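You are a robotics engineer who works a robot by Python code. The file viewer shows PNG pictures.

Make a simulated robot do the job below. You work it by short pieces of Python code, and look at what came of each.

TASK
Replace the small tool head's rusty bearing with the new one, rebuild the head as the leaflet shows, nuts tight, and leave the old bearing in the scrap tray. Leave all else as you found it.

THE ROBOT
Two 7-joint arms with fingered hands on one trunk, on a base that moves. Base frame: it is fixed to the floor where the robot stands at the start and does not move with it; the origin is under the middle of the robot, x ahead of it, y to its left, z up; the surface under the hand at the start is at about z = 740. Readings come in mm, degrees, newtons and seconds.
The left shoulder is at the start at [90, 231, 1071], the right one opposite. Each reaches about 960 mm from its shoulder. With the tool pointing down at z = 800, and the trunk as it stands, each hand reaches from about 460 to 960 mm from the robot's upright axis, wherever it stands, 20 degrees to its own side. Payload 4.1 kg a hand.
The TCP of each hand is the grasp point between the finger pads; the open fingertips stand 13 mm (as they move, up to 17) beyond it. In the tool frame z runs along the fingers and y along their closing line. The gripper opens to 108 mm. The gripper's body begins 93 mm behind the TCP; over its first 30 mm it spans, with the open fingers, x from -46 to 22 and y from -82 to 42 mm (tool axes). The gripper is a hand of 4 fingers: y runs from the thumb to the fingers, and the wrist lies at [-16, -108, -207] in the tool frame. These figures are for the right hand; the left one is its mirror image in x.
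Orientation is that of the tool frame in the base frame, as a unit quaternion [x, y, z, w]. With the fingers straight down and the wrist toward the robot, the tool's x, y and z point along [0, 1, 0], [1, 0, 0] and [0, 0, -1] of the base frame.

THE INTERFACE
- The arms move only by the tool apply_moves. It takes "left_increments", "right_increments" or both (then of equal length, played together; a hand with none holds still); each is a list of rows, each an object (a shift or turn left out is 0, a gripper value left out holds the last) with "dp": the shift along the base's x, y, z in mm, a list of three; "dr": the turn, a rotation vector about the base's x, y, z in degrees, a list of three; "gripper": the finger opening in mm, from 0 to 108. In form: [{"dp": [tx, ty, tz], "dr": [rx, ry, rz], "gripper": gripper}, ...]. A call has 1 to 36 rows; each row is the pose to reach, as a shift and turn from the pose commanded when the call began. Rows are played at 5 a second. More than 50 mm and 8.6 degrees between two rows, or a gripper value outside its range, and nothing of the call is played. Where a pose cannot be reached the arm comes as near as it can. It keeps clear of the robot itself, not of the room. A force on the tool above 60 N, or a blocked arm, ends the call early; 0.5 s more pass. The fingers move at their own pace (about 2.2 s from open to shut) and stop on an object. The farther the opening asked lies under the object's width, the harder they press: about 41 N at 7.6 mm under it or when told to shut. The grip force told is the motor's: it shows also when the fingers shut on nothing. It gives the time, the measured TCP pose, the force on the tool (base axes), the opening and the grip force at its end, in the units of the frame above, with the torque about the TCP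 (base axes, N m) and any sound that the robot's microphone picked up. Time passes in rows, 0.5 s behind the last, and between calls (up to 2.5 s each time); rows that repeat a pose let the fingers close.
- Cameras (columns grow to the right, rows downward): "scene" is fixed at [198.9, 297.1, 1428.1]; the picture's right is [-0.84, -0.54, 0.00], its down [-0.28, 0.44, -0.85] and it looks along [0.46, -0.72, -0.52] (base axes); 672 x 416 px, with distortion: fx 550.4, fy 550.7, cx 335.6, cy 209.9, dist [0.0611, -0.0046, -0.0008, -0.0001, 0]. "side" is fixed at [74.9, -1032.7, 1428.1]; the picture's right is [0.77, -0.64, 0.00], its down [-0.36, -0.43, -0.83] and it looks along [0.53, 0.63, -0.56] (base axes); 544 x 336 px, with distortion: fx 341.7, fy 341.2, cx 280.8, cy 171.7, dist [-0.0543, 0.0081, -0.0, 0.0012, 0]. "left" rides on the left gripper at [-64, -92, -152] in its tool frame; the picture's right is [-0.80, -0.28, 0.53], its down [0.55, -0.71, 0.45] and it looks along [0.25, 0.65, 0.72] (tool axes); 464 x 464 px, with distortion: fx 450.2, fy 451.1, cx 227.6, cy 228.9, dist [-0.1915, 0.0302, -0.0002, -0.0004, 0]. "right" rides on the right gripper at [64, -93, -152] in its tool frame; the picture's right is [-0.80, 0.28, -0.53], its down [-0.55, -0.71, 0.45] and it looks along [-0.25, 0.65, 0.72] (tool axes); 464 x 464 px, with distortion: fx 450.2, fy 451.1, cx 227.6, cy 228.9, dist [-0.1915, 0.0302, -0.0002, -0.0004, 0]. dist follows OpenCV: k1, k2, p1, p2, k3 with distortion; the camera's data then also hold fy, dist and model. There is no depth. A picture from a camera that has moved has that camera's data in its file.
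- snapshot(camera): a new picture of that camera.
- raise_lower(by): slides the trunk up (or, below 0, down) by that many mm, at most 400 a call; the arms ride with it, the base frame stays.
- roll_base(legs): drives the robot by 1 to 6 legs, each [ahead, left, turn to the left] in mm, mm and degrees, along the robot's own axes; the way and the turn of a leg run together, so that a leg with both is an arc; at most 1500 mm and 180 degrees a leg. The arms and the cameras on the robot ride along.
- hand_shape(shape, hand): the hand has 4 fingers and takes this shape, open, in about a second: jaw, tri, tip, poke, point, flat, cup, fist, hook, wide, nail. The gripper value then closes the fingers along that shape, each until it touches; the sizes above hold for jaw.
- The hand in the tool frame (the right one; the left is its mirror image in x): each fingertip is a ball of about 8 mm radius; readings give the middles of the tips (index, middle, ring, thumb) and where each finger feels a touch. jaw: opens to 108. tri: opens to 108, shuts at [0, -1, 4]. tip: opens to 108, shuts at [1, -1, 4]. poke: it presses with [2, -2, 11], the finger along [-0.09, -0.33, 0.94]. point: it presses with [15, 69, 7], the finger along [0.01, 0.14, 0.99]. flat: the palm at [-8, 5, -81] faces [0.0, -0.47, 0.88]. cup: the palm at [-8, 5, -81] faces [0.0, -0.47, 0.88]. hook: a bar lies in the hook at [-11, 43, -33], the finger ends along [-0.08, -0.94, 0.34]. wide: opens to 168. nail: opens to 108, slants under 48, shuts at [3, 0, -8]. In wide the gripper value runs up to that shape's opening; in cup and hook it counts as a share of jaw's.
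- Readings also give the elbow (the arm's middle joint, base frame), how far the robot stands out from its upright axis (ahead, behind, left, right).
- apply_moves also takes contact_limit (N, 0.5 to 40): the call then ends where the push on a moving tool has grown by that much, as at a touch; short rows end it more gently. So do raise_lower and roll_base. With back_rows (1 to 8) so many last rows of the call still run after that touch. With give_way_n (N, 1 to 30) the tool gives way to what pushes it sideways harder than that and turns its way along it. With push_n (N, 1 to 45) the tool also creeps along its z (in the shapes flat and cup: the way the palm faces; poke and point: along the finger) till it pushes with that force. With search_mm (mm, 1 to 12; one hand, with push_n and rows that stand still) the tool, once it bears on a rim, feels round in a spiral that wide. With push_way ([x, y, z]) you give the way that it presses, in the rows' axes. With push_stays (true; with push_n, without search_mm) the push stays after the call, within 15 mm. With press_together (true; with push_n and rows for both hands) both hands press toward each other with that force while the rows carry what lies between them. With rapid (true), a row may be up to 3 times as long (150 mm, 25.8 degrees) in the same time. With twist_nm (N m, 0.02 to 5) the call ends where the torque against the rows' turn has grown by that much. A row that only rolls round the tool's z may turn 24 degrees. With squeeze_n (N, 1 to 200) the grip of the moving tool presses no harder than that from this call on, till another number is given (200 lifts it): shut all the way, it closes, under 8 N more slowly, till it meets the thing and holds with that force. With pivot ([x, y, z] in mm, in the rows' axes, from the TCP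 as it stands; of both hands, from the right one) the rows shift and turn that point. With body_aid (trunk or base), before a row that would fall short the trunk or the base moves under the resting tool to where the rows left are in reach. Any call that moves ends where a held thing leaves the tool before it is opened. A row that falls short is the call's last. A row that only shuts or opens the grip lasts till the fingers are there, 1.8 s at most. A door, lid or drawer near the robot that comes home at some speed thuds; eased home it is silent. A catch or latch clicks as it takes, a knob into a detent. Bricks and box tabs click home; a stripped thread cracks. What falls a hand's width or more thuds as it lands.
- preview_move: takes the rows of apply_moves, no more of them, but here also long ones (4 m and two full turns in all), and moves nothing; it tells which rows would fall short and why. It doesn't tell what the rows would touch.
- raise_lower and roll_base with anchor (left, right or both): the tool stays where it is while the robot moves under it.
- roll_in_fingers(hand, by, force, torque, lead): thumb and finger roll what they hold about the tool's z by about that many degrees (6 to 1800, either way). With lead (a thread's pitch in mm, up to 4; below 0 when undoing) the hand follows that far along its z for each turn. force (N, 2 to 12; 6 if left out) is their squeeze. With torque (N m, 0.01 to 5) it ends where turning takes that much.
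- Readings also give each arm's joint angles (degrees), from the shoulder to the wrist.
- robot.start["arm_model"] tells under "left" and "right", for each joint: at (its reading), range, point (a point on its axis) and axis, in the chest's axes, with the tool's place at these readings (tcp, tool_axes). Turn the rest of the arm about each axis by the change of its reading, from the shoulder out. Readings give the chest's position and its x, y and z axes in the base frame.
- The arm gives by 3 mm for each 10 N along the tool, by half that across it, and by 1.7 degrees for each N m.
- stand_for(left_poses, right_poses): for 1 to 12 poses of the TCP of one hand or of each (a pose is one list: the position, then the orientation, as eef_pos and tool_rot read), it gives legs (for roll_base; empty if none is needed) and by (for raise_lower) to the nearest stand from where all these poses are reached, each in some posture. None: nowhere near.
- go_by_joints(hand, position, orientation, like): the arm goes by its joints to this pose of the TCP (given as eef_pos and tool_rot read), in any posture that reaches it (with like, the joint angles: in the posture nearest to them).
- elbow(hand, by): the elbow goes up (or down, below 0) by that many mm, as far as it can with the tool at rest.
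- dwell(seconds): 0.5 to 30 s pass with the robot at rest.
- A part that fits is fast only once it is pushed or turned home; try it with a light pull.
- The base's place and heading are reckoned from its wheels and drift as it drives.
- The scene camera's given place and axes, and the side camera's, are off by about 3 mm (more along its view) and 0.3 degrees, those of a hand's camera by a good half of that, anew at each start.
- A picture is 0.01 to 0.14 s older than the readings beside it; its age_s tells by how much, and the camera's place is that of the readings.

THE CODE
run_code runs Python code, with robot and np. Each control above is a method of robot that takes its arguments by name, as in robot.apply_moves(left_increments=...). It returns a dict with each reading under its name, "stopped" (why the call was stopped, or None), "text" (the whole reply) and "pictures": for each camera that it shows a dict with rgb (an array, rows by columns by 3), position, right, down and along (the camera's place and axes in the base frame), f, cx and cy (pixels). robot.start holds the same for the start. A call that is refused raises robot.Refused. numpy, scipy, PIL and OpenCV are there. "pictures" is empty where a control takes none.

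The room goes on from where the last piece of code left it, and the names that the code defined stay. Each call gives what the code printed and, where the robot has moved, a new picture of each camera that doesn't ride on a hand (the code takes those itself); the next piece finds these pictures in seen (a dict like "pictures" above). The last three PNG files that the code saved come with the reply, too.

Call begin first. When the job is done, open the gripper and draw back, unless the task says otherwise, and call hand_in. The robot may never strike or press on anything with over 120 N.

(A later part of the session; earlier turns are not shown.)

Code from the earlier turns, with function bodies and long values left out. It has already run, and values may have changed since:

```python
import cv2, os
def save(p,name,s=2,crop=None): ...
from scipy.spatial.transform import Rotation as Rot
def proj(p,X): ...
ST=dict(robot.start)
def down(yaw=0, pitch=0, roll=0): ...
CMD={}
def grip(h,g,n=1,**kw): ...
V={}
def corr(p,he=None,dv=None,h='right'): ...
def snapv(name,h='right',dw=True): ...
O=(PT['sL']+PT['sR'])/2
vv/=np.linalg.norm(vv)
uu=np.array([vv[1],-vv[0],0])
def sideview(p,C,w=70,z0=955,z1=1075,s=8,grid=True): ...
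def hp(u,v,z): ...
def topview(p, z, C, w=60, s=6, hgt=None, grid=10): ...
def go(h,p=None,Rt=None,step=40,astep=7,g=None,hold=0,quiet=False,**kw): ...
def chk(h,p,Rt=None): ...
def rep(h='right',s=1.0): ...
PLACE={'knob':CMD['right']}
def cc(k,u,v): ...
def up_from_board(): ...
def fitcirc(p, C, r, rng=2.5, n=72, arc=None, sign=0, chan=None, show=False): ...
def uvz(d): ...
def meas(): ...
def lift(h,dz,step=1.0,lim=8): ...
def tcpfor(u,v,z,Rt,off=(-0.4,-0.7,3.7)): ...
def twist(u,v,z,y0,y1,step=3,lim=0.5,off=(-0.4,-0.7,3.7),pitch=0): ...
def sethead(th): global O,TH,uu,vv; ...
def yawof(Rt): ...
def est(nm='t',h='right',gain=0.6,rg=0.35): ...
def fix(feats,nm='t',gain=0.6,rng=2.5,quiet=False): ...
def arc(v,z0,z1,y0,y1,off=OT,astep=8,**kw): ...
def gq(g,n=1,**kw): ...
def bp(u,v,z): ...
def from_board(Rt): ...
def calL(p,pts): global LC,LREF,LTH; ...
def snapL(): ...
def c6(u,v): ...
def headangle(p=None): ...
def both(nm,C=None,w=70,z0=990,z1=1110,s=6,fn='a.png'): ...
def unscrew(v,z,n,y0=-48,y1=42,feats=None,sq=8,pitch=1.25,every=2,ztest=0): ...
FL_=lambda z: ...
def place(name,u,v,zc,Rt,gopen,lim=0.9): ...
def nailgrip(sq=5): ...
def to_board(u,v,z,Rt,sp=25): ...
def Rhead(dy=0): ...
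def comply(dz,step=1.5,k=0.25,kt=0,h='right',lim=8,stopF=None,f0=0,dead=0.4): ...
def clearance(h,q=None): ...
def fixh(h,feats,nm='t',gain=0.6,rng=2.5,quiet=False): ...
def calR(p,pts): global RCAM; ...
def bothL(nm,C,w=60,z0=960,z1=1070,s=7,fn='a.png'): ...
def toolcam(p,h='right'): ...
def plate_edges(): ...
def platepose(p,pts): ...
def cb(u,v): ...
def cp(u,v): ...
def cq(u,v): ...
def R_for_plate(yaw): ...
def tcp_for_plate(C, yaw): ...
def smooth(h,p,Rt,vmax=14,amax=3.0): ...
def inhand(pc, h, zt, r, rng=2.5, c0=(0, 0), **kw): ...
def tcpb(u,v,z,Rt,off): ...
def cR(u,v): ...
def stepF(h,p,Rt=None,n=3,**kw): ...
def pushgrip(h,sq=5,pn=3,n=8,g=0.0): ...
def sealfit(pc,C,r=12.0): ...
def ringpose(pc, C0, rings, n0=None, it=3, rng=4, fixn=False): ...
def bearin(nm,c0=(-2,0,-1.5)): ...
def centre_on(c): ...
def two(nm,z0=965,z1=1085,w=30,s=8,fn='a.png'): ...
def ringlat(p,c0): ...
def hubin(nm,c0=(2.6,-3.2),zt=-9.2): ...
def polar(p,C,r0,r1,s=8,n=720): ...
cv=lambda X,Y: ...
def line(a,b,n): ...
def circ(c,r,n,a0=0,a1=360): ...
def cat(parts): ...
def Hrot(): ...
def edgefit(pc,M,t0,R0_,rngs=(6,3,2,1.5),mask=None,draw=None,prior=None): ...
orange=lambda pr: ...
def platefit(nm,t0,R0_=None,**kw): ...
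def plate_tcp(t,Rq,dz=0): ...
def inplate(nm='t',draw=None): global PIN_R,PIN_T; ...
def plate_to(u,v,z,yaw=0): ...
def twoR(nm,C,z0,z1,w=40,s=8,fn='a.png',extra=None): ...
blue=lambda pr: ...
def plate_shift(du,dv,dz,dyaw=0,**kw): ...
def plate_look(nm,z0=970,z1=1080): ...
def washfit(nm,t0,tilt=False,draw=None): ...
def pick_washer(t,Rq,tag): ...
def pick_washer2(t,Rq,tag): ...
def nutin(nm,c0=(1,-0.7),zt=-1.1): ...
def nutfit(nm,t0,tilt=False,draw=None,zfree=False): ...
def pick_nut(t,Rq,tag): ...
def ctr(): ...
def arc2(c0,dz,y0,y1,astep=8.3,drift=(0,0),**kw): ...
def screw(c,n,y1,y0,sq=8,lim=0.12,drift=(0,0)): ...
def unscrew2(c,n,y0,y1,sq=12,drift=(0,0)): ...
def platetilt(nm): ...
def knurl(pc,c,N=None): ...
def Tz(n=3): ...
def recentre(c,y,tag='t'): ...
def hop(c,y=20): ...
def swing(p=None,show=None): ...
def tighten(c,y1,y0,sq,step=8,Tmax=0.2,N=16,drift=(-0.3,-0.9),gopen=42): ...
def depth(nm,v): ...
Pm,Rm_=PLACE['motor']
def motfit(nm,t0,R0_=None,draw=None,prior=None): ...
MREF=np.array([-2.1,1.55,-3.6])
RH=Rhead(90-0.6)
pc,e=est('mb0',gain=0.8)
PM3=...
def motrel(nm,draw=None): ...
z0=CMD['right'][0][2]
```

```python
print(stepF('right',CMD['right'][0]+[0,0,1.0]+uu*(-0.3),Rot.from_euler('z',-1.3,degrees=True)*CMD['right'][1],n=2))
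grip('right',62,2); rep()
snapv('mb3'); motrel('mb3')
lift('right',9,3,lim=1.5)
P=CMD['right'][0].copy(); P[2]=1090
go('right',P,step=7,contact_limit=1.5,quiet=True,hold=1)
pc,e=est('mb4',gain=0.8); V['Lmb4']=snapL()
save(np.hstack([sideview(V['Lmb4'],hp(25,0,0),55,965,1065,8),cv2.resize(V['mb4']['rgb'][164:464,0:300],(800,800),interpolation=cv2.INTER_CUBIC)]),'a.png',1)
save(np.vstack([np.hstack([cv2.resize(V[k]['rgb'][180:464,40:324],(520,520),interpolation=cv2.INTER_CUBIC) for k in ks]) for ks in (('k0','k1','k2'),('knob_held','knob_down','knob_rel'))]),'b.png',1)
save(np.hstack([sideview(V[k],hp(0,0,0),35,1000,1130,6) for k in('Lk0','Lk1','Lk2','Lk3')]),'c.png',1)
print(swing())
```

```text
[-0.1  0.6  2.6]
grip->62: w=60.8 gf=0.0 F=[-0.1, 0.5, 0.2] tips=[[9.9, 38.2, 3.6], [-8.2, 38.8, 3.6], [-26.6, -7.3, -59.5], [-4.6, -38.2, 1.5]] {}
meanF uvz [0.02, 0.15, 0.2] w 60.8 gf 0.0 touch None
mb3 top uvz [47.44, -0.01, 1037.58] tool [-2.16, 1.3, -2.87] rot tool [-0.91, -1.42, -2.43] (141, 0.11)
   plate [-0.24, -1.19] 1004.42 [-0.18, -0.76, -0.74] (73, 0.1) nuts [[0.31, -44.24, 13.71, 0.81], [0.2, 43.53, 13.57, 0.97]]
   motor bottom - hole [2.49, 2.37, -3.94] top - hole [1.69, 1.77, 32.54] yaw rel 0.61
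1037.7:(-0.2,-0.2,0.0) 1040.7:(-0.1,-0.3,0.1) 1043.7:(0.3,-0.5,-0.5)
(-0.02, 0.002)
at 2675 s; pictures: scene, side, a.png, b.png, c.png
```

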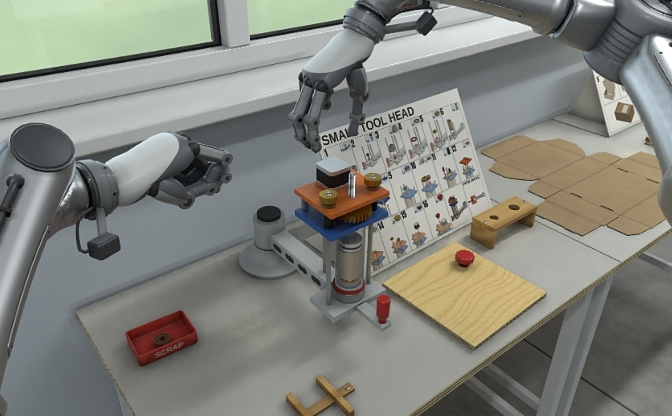

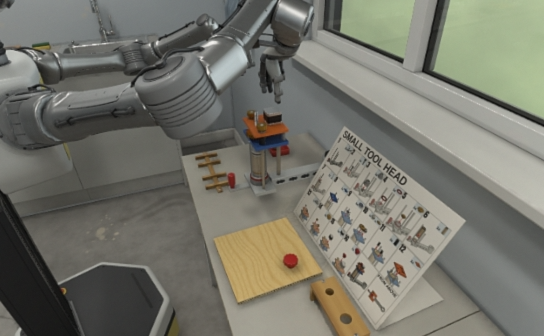

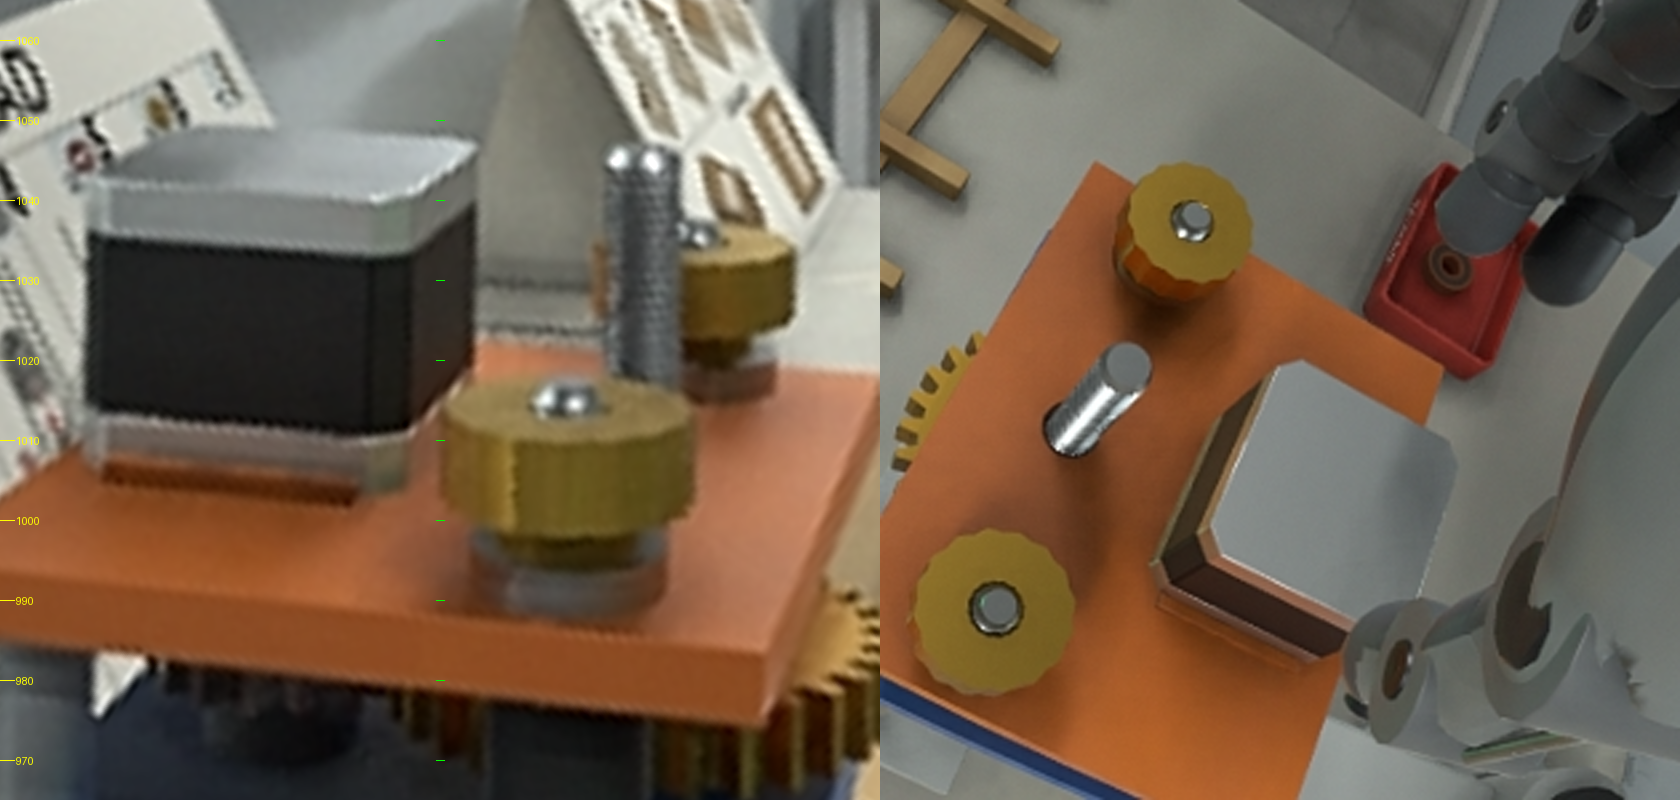

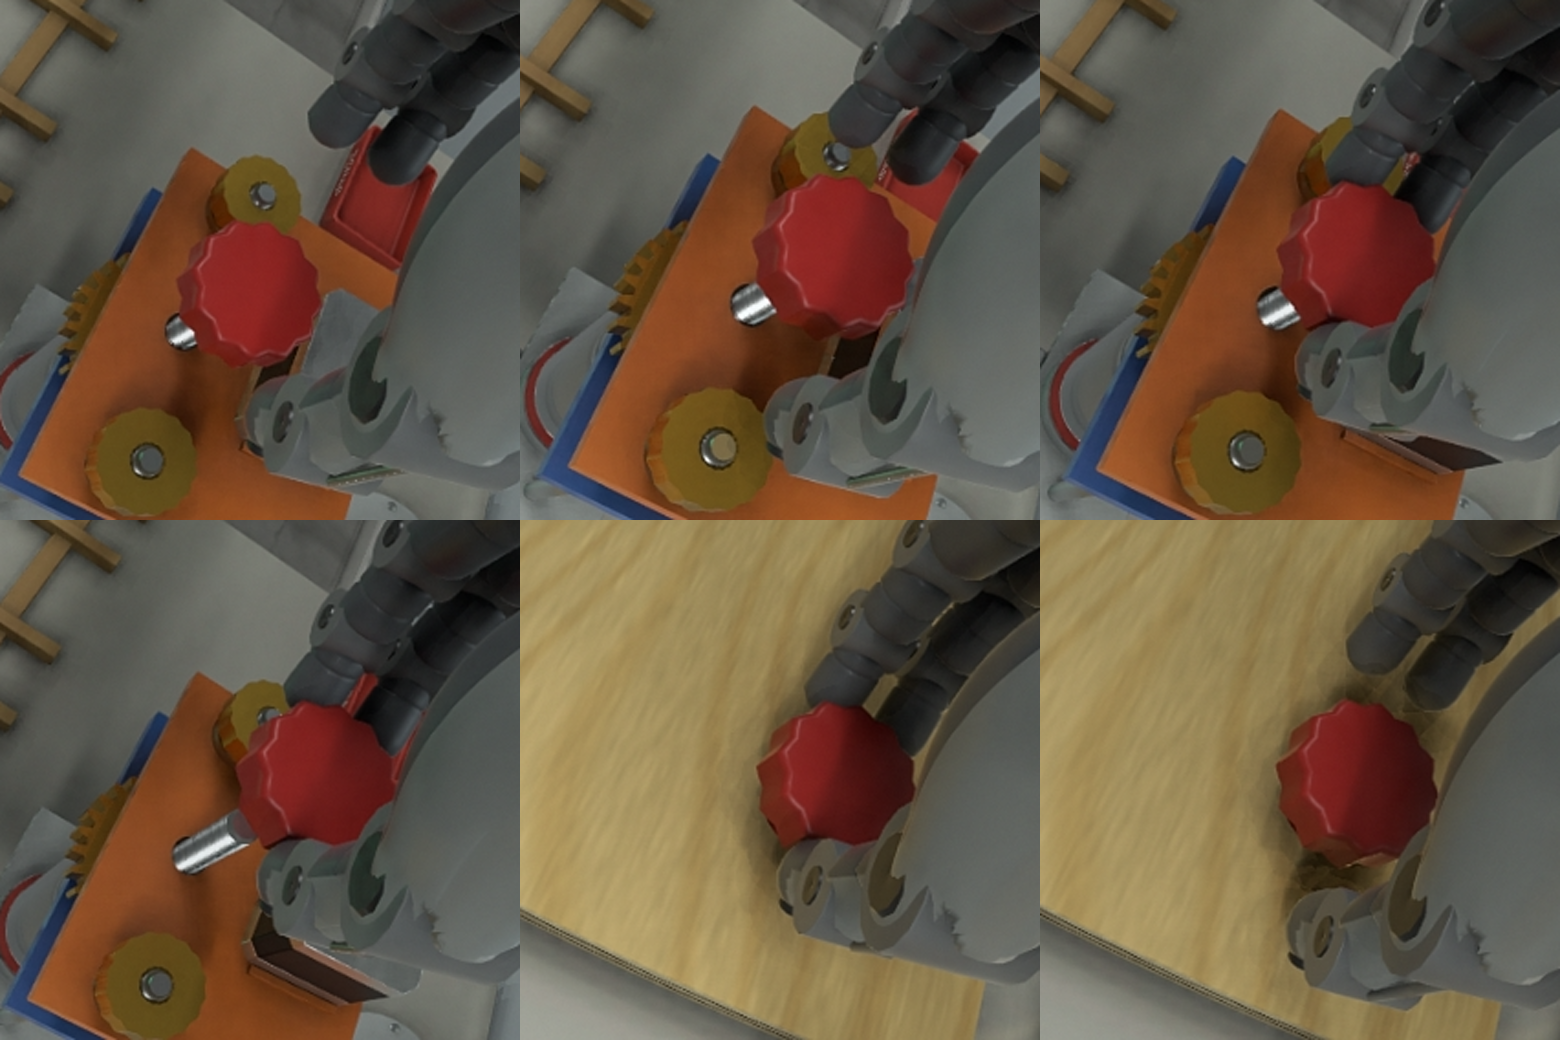

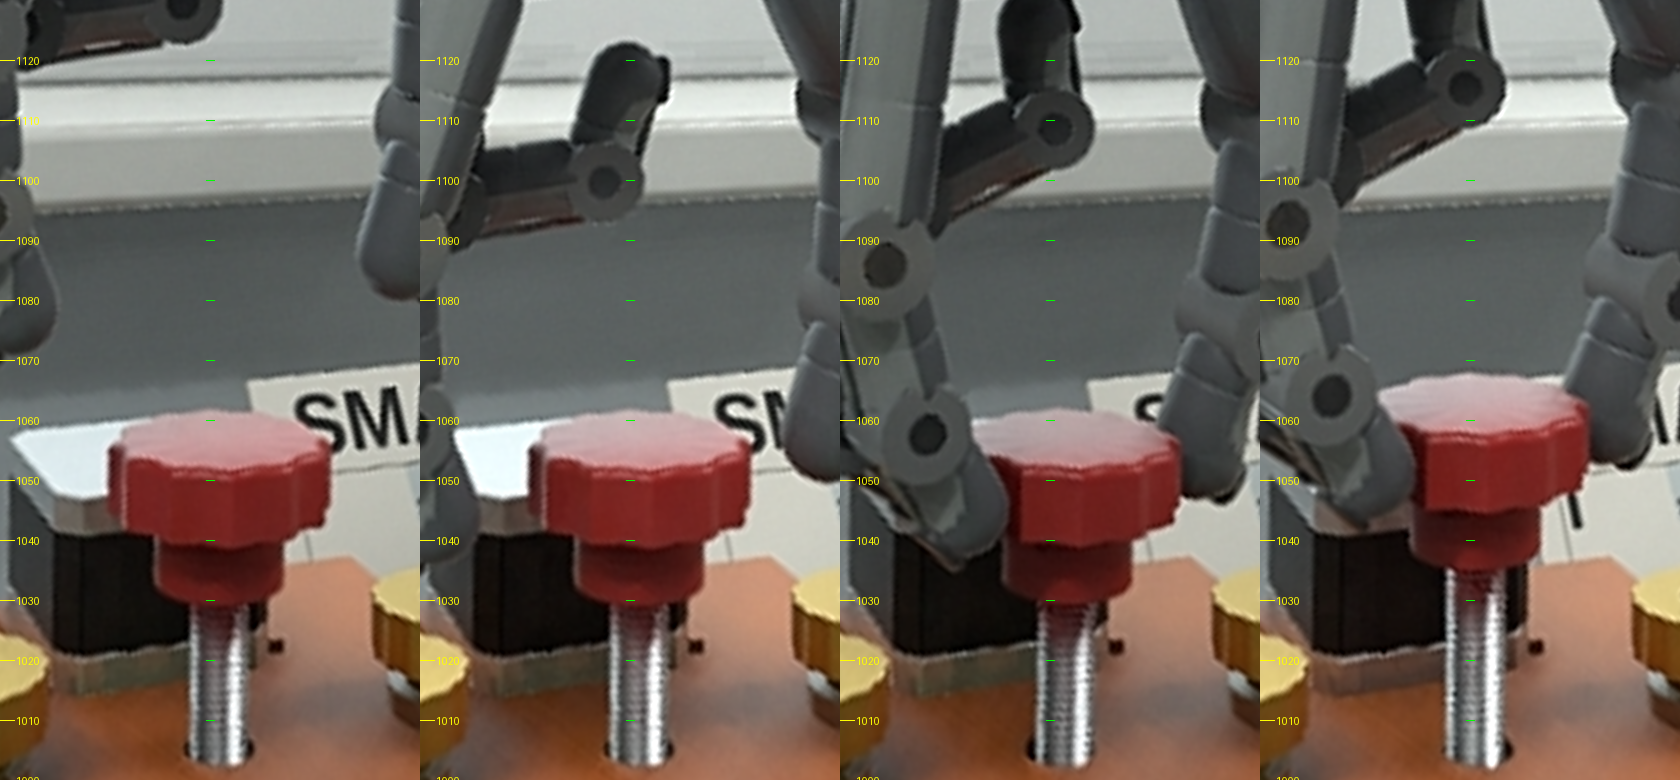

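```python
RED=dict(sign=-1,chan=(1,-1,0))
def knobin(nm,zt=-1.5,c0=(0,-1.5)):
    pc=corr(V[nm]); C=pc['tp']+pc['tr'].apply([c0[0],c0[1],zt])
    # only the far half, where the top edge is the outline
    d=C-pc['position']; ang=np.degrees(np.arctan2(d@vv,d@uu))
    a=fitcirc(pc,C,17.6,3.5,arc=(ang-95,ang+95),**RED); a=fitcirc(pc,hp(a[0],a[1],C[2]),17.6,1.8,arc=(ang-95,ang+95),**RED)
    m=(pc['rgb'][...,0].astype(int)-pc['rgb'][...,1]>45)&(pc['rgb'][...,1].astype(int)-pc['rgb'][...,2]<14)
    t=pc['tr'].inv().apply(hp(a[0],a[1],C[2])-pc['tp']); print(nm,'uv',np.round(a,2).tolist(),'tool',np.round(t,2).tolist()); return t
for k in('k1','k2','knob_held','knob_down','knob_rel'): knobin(k)
Pk,Rk_=PLACE['knob']; gq(58,1)
smooth('right',bp(-10,-170,1090),Rk_,vmax=25,amax=5)
print(chk('right',Pk+[0,0,40],Rk_))
smooth('right',Pk+[0,0,40],Rk_,vmax=24,amax=5); print(ST['right_joint angles'])
pc,e=est('ka0',gain=1); print(e); tk=knobin('ka0',CMD['right'][0][2]-773.1)
save(pc,'a.png',2)
```

```text
k1 uv [-2.2, -0.68, 18.28, 0.42] tool [2.2, -0.68, -1.5]
k2 uv [-0.24, -1.79, 18.56, 0.36] tool [0.24, -1.79, -1.5]
knob_held uv [0.69, -1.27, 18.18, 0.39] tool [0.21, -1.47, -1.5]
knob_down uv [-15.7, -292.3, 18.61, 0.46] tool [0.7, -2.3, -1.5]
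knob_rel uv [-15.41, -289.75, 17.11, 0.51] tool [0.41, 0.25, -1.5]
True
[51.1, 98.4, -75.6, 84.6, 146.5, -62.2, -94.5]
[-0.1  1.2  1.1]
ka0 uv [-16.59, -289.51, 17.73, 0.49] tool [1.09, -0.59, 39.65]
at 2683 s; pictures: scene, side, a.png
```

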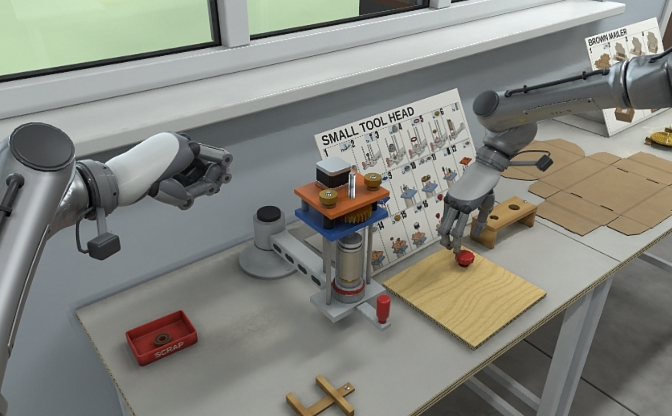

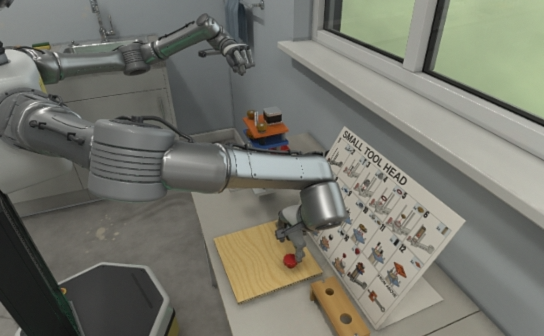

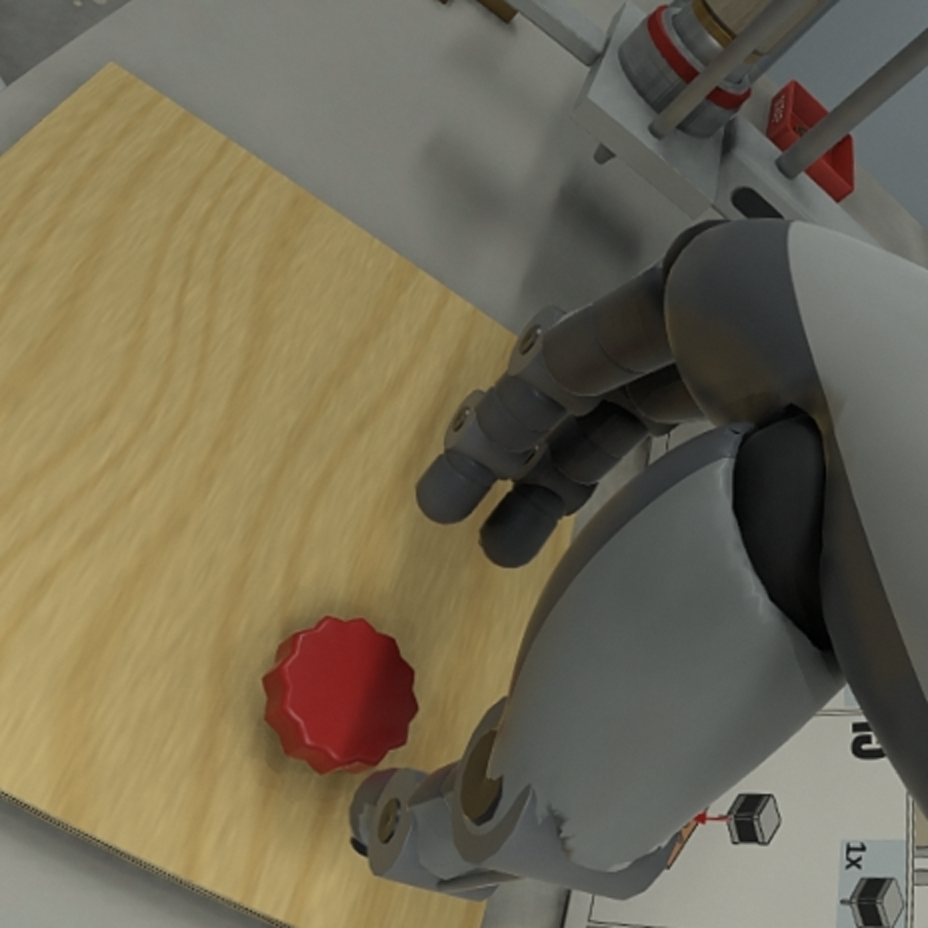

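```python
def redm(nm):
    im=V[nm]['rgb'].astype('f4'); r=(im[...,0]-im[...,1])/(im[...,0]+im[...,1]+1); return np.clip((r-0.25)/0.2,0,1)*(im[...,1]-im[...,2]<12)
def knobshift(nm,ref):
    # outline of the left and top sides only (not hidden by fingers)
    a,b=redm(ref),redm(nm); best=[]
    W=np.zeros_like(a); W[285:345,160:215]=1
    for dx in np.arange(-10,10.1,0.5):
        for dy in np.arange(-10,10.1,0.5):
            bb=cv2.warpAffine(b[260:380,130:260],np.float32([[1,0,-dx],[0,1,-dy]]),(130,120)); best.append((np.sum(W[260:380,130:260]*(bb-a[260:380,130:260])**2),dx,dy))
    _,dx,dy=min(best); pc=corr(V[nm]); C=pc['tp']+pc['tr'].apply([0,-1.5,2]); J=np.array([(proj(pc,C+pc['tr'].apply(e))-proj(pc,C))[0] for e in([1,0,0],[0,1,0])]).T
    d=np.linalg.solve(J,[dx,dy]); print(nm,'vs',ref,'px',dx,dy,'tool mm',np.round(d,2).tolist()); return d
go('right',Pk+Rk_.apply([0.6,0,0])+[0,0,0.3],Rk_,step=6,quiet=True,hold=1,contact_limit=2)
pc,e=est('ka1',gain=0.4); print(e); d=knobshift('ka1','knob_down')
if np.linalg.norm(d)>0.6:
    go('right',CMD['right'][0]+Rk_.apply([d[0],d[1],0]),quiet=True,hold=1); snapv('ka1'); d=knobshift('ka1','knob_down')
grip('right',0,4,squeeze_n=20); rep(); snapv('ka2'); knobshift('ka2','knob_down')
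lift('right',6,2); rep(); snapv('ka3'); knobshift('ka3','knob_held')
save(np.hstack([cv2.resize(V[k]['rgb'][240:400,110:270],(400,400),interpolation=cv2.INTER_CUBIC) for k in ('knob_down','ka1','ka2','ka3')]),'a.png',1)
```

```text
[ 0.4 -1.  -0.6]
ka1 vs knob_down px -0.5 -2.5 tool mm [0.59, 0.9]
ka1 vs knob_down px -1.0 -2.5 tool mm [0.8, 0.78]
grip->0: w=26.3 gf=20.0 F=[-0.1, -0.4, 0.0] tips=[[9.5, 21.0, 3.4], [-10.2, 18.7, 4.3], [-27.2, -7.3, -67.0], [-1.1, -24.6, 3.4]] {'right_touch': [[9.7, 16.3, 4.9], [-7.2, 14.1, 4.1], None, [1.0, -19.1, 2.5]]}
meanF uvz [-0.1, -0.37, -0.09] w 27.0 gf 20.3 touch [[9.0, 16.2, 4.0], [-7.5, 13.9, 4.1], None, [0.1, -19.3, 2.3]]
ka2 vs knob_down px -2.0 -6.5 tool mm [1.83, 2.17]
773.7:(-0.1,-0.1,-0.3) 775.7:(0.2,-0.0,-0.0) 777.7:(0.0,0.3,-0.4)
meanF uvz [0.13, -0.06, -0.37] w 25.5 gf 20.2 touch [[9.4, 16.0, 4.8], [-5.7, 15.3, 4.0], None, [0.7, -19.5, 2.8]]
ka3 vs knob_held px 8.5 -10.0 tool mm [-2.06, 6.23]
at 2696 s; pictures: scene, side, a.png
```

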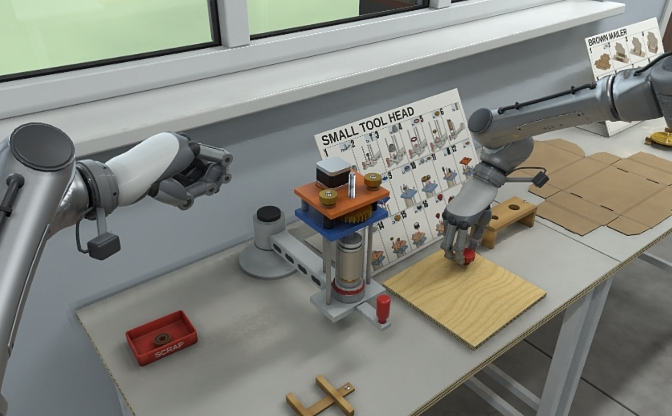

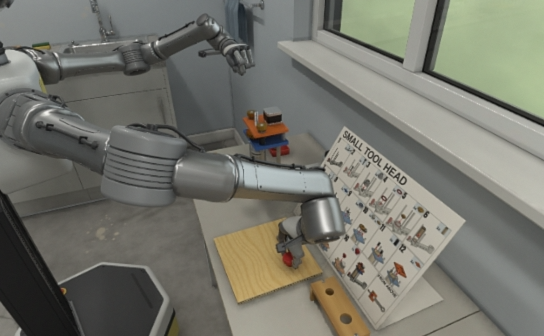

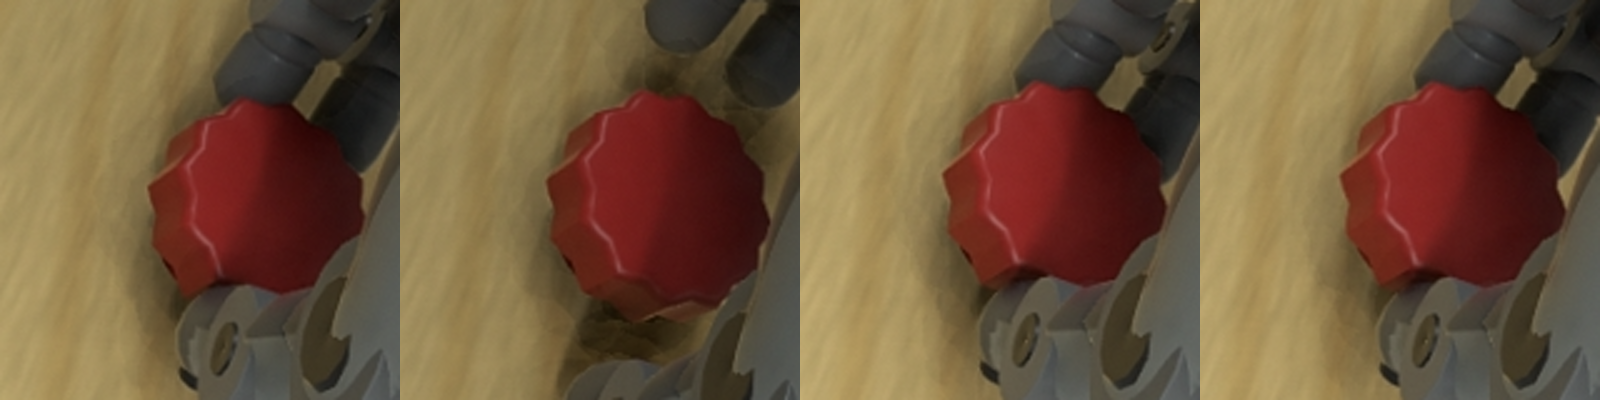

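```python
OK_=np.array([1.6,-0.3,-1.5]); Rq=Rk_
smooth('right',CMD['right'][0]+[0,0,70],Rq,vmax=14)
smooth('right',bp(-10,-160,1100),Rq,vmax=22)
smooth('right',tcpfor(0,0,1100,Rq,OK_),Rq,vmax=16)
smooth('right',tcpfor(0,0,1080,Rq,OK_),Rq,vmax=8); print(ST['right_joint angles'],ST['right_gripper_width'])
pc,e=est('kb0',gain=0.8); V['Lkb0']=snapL(); print(e); knobin('kb0',c0=OK_[:2])
twoR('kb0',hp(0,0,0),1000,1095,w=32,s=10)
```

```text
[83.2, 89.6, -62.1, 106.9, 128.7, -69.3, -35.0] 26.7
[ 0.4 -0.9 -0.4]
kb0 uv [0.62, 3.52, 15.91, 0.4] tool [1.53, 3.81, -1.5]
right uv [-0.98, -0.17] right uv [0.83, -0.55]
at 2708 s; pictures: scene, side, a.png
```

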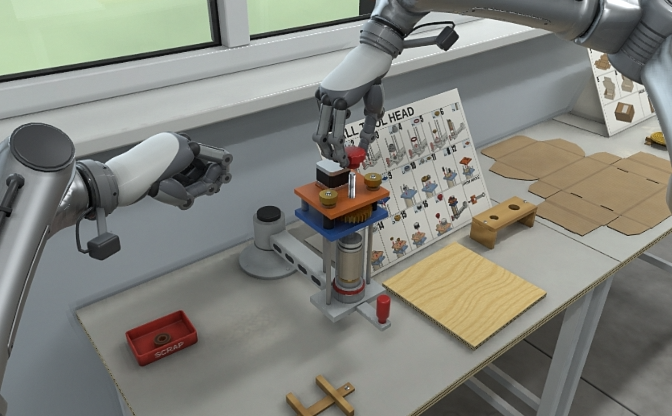

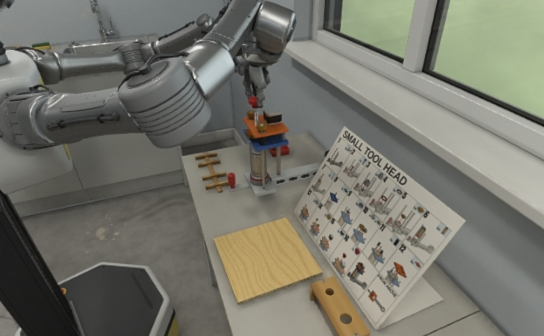

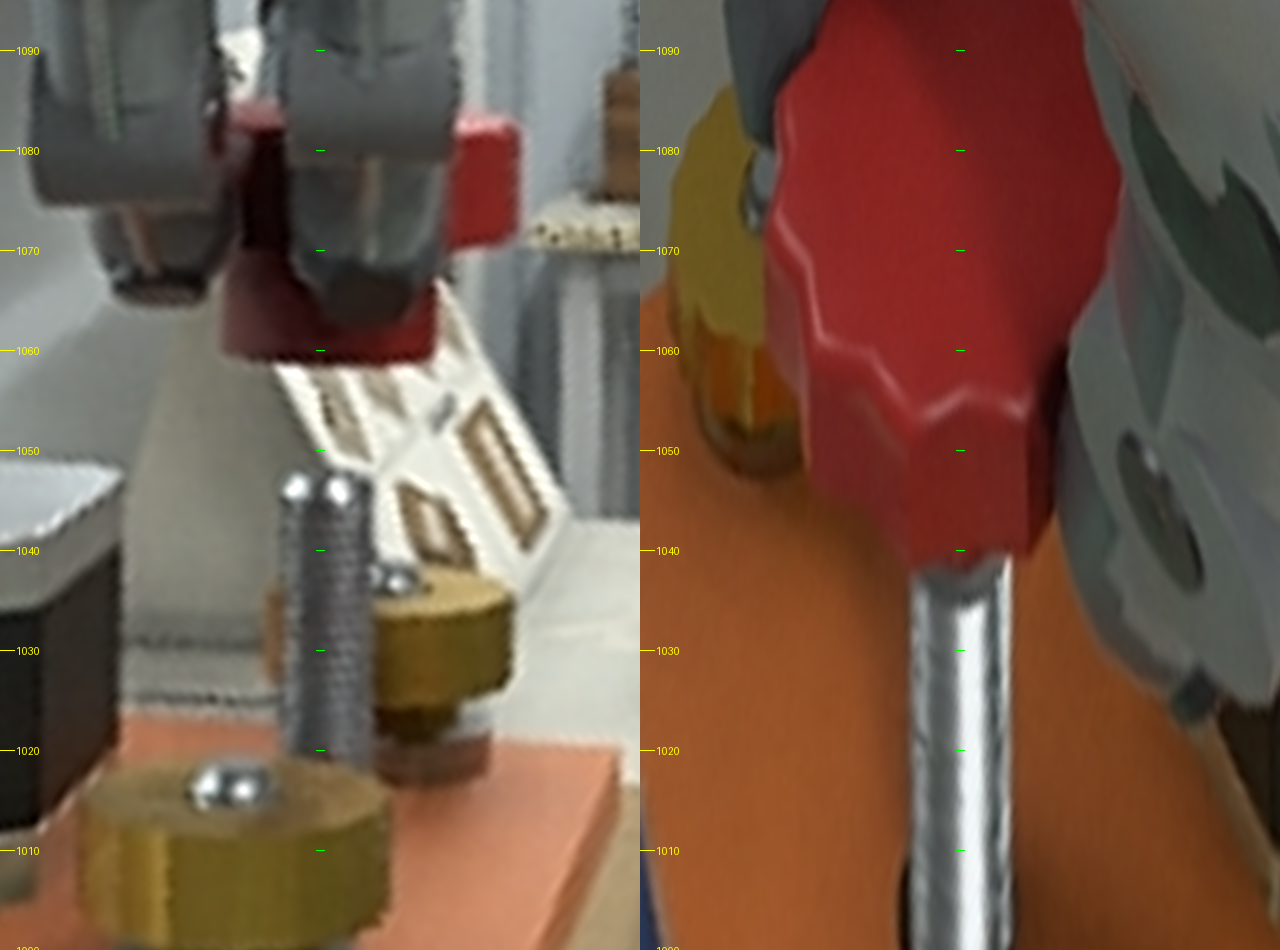

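```python
pc=corr(V['kb0']); zt=pc['tp'][2]+2.0
p0=corr(V['ka0'])
save(np.hstack([topview(p0,773.6,hp(-16.5,-289.5,0),24,16,grid=4),topview(pc,zt,hp(0,0,0),24,16,grid=4)]),'a.png',1)
print(zt, np.round(fitcirc(pc,hp(0,-44,1027),13.55,3),2).tolist(),np.round(fitcirc(pc,hp(0,44,1027),13.55,3),2).tolist())
```

```text
1080.14 [-0.84, -44.2, 13.58, 0.69] [-0.09, 43.18, 14.04, 0.38]
at 2708 s; pictures: a.png
```

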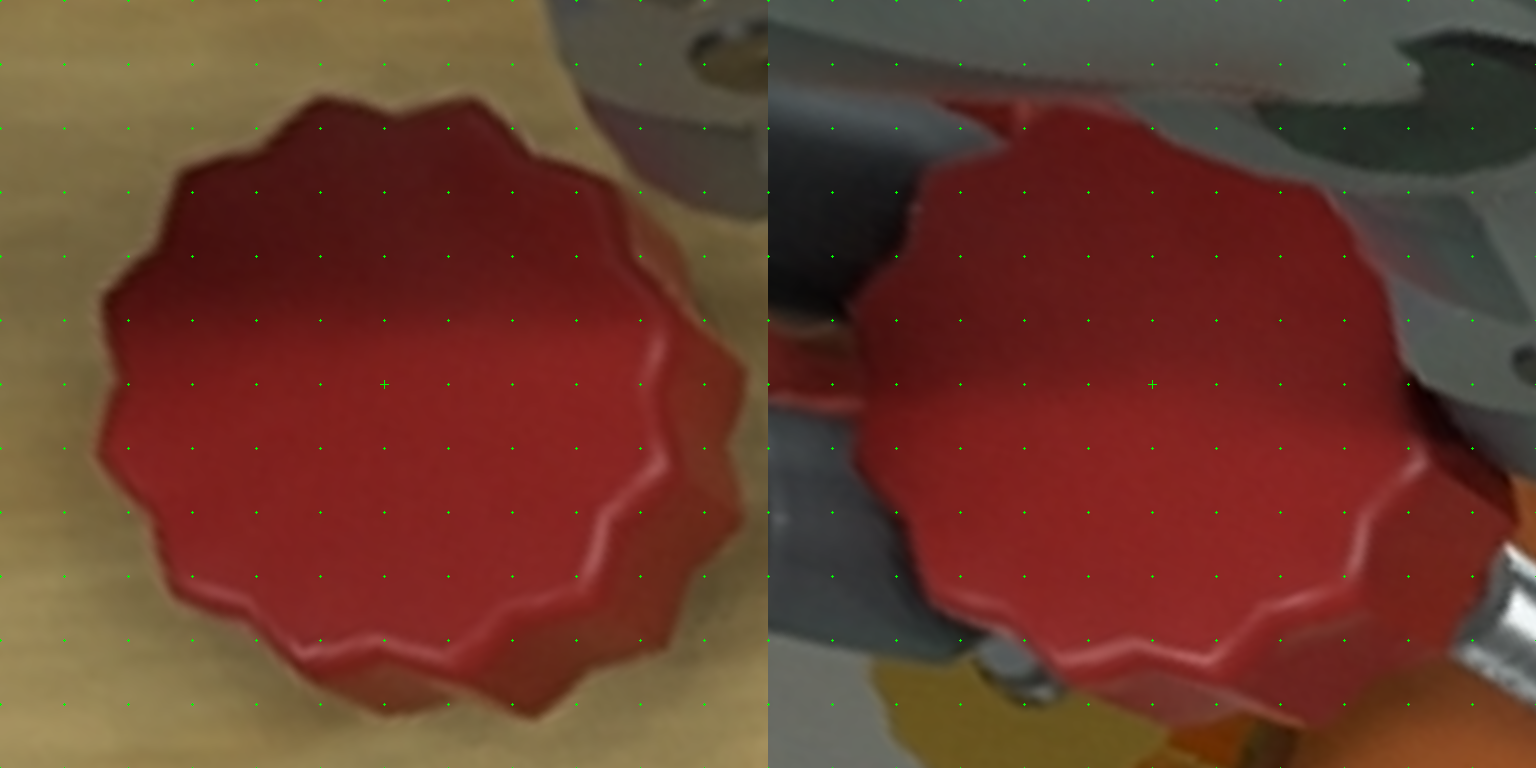

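```python
ST.pop('heard',None)
go('right',CMD['right'][0]+uu*0.4+vv*(-0.25)+[0,0,-8.5],step=4,quiet=True,hold=1)
snapv('kb1'); V['Lkb1']=snapL(); twoR('kb1',hp(0,0,0),1000,1095,w=32,s=8,fn='b.png')
f=comply(-16,1.2,stopF=2.5,f0=-0.3,lim=6,dead=0.6); print(ST.get('heard'))
snapv('kb2'); V['Lkb2']=snapL(); twoR('kb2',hp(0,0,0),1000,1095,w=32,s=8)
```

```text
right uv [-0.98, -0.17] right uv [0.84, -0.55] 
1068.4:[-0.1, -0.2, -0.5] 1067.2:[0.3, -0.1, -0.2] 1066.0:[0.1, 0.1, 0.2] 1064.8:[-0.2, 0.3, -0.5] 1063.6:[-0.2, -0.4, -0.5] 1062.4:[-0.2, -0.0, -0.3] 1061.2:[0.1, 0.1, 0.1] 1060.0:[-0.2, 0.4, 0.1] 1058.8:[0.0, -0.1, -0.3] 1057.6:[-0.1, 0.1, -0.0] 1056.4:[-0.1, 0.0, -0.0] 1055.2:[-0.1, -0.0, -0.3] 1054.0:[0.0, 0.1, 0.6] 1053.6:[-0.1, -0.1, 0.5]
None
right uv [-0.98, -0.17] right uv [0.84, -0.55]
at 2728 s; pictures: scene, side, b.png, a.png
```

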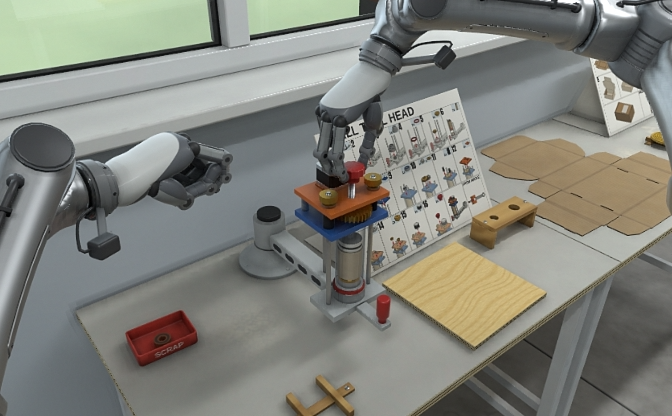

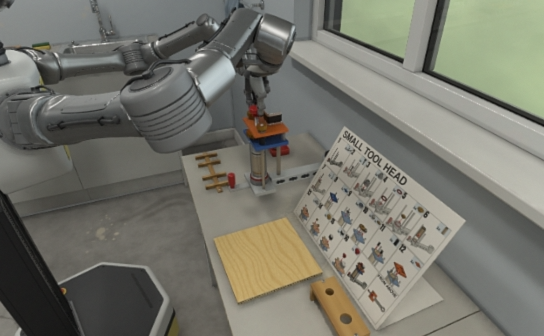

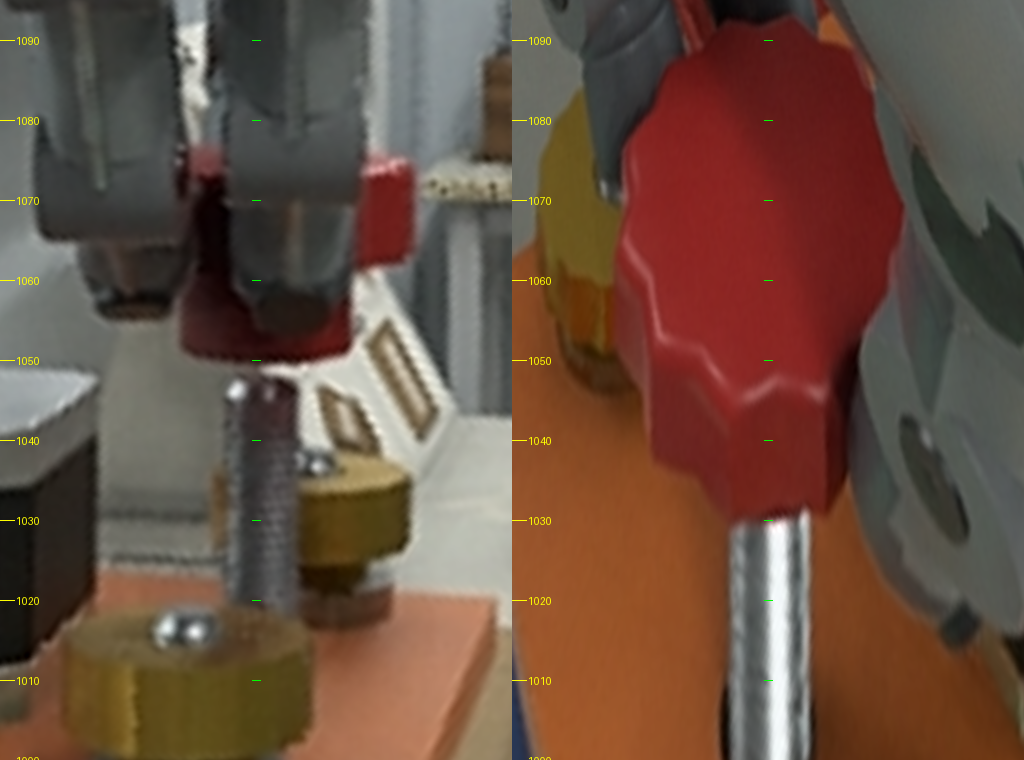

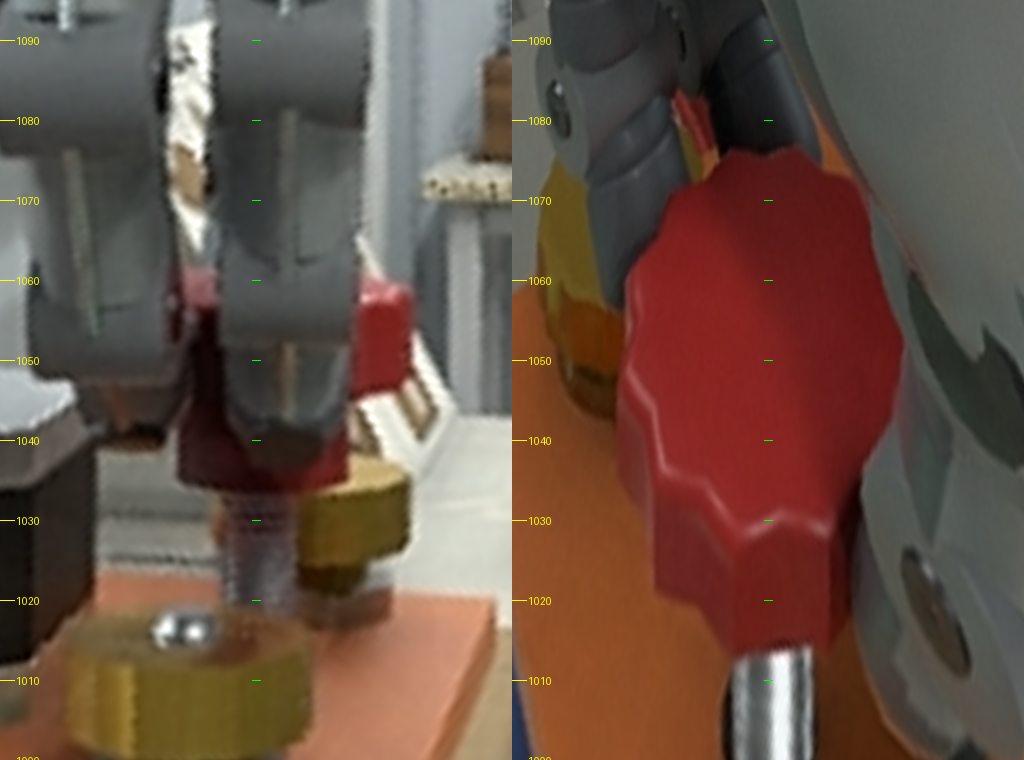

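```python
def pushlog(h,dz,step,lim):
    z1=CMD[h][0][2]+dz
    while abs(CMD[h][0][2]-z1)>1e-6:
        p=CMD[h][0].copy(); p[2]+=np.clip(z1-p[2],-step,step); f=stepF(h,p,n=1)
        print(round(p[2],1),np.round(f,1).tolist(),ST.pop('heard',None),'touch z',[None if t is None else t[2] for t in ST[h+'_touch']] if ST.get(h+'_touch') else None)
        if abs(f[2])>lim or np.hypot(f[0],f[1])>6: break
    return f
f=pushlog('right',-7,0.8,13)
snapv('kb3'); V['Lkb3']=snapL(); twoR('kb3',hp(0,0,0),1000,1095,w=32,s=8)
```

```text
['heard: snap']
1052.8 [-0.6, 1.2, 2.9] snap touch z [4.3, 4.4, None, 2.8]
1052.0 [0.1, 0.6, 2.8] None touch z [4.2, 3.9, None, 4.0]
1051.2 [0.6, 0.3, 4.5] None touch z [3.8, 4.3, None, 3.5]
1050.4 [0.3, -0.2, 4.2] None touch z [3.6, 4.3, None, 2.8]
1049.6 [0.1, -0.5, 6.8] None touch z [4.7, 4.1, None, 3.2]
1048.8 [0.1, 0.1, 8.4] None touch z [3.4, 4.9, None, 3.7]
1048.0 [0.5, -0.1, 8.3] None touch z [4.0, 3.4, None, 3.0]
1047.2 [0.1, -0.2, 10.3] None touch z [4.6, 4.2, None, 2.7]
1046.6 [0.3, -0.1, 10.2] None touch z [3.5, 3.5, None, 2.4]
right uv [-0.98, -0.17] right uv [0.84, -0.55]
at 2740 s; pictures: scene, side, a.png
```

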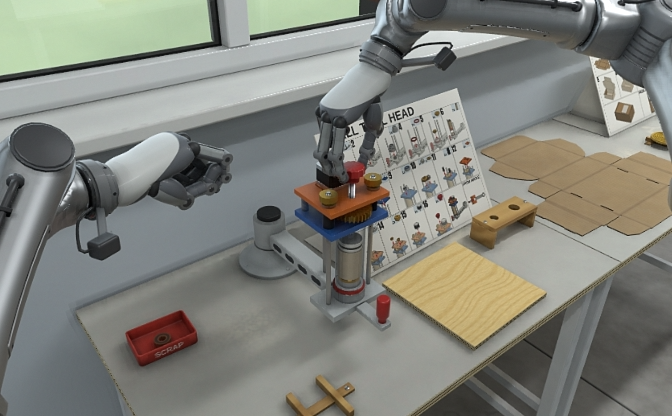

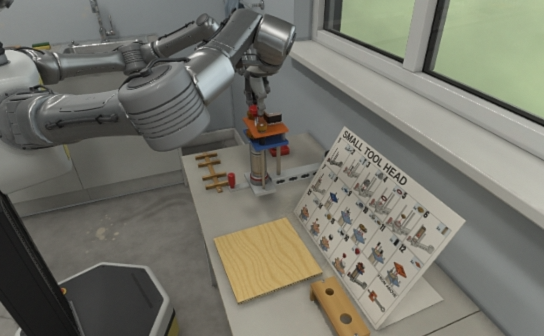

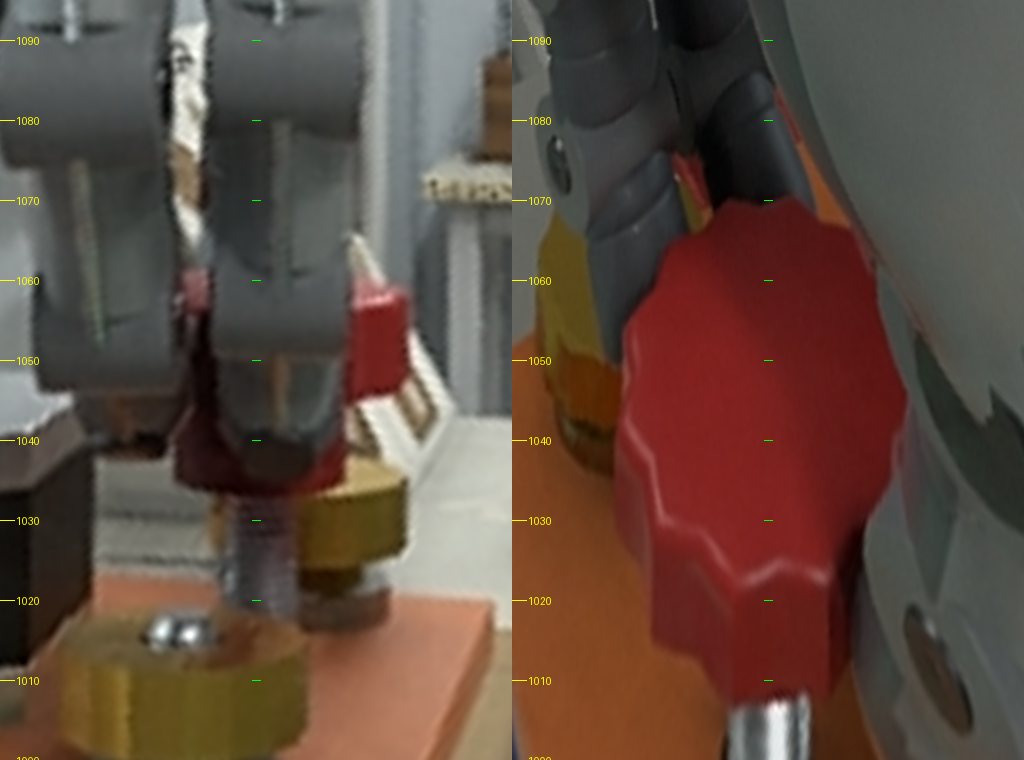

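```python
go('right',CMD['right'][0]+[0,0,7],step=1.5,quiet=True); rep()
f=pushlog('right',5,1.25,4); rep('right',2.0)
V['Lkb4']=snapL(); snapv('kb4')
f=pushlog('right',-7.5,1.25,2.0); rep()
V['Lkb5']=snapL()
save(np.hstack([sideview(V[k],hp(0,0,0),32,985,1085,7) for k in('Lkb3','Lkb4','Lkb5')]),'a.png',1)
```

```text
meanF uvz [0.19, 0.16, -1.41] w 26.2 gf 20.3 touch [[8.7, 15.8, 3.6], [-6.0, 14.3, 3.8], None, [0.2, -20.0, 2.8]]
1054.9 [-0.5, 0.7, -0.8] None touch z [4.5, 4.4, None, 3.4]
1056.1 [0.0, 0.1, -1.0] None touch z [4.1, 4.0, None, 3.3]
1057.4 [-0.7, 0.3, -0.5] None touch z [3.8, 4.1, None, 3.4]
1058.6 [0.1, 0.0, -1.1] None touch z [3.5, 4.1, None, 2.9]
meanF uvz [0.11, -0.04, -1.17] w 24.9 gf 20.4 touch [[9.3, 16.0, 4.4], [-6.0, 13.4, 3.4], None, [-0.1, -19.4, 2.6]]
1057.4 [0.7, -0.2, -1.1] None touch z [4.5, 4.8, None, 2.6]
1056.1 [0.3, 0.4, -1.0] None touch z [3.2, 3.7, None, 3.4]
1054.9 [0.4, 0.4, -1.1] None touch z [3.9, 4.1, None, 3.6]
1053.6 [-0.1, 0.4, -0.8] None touch z [4.0, 4.1, None, 3.3]
1052.4 [-0.0, -0.3, 2.3] None touch z [4.5, 4.1, None, 3.4]
meanF uvz [0.08, -0.2, 2.04] w 26.0 gf 20.2 touch [[8.7, 16.1, 4.1], [-6.4, 13.2, 3.3], None, [0.3, -18.1, 2.9]]
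at 2757 s; pictures: scene, side, a.png
```

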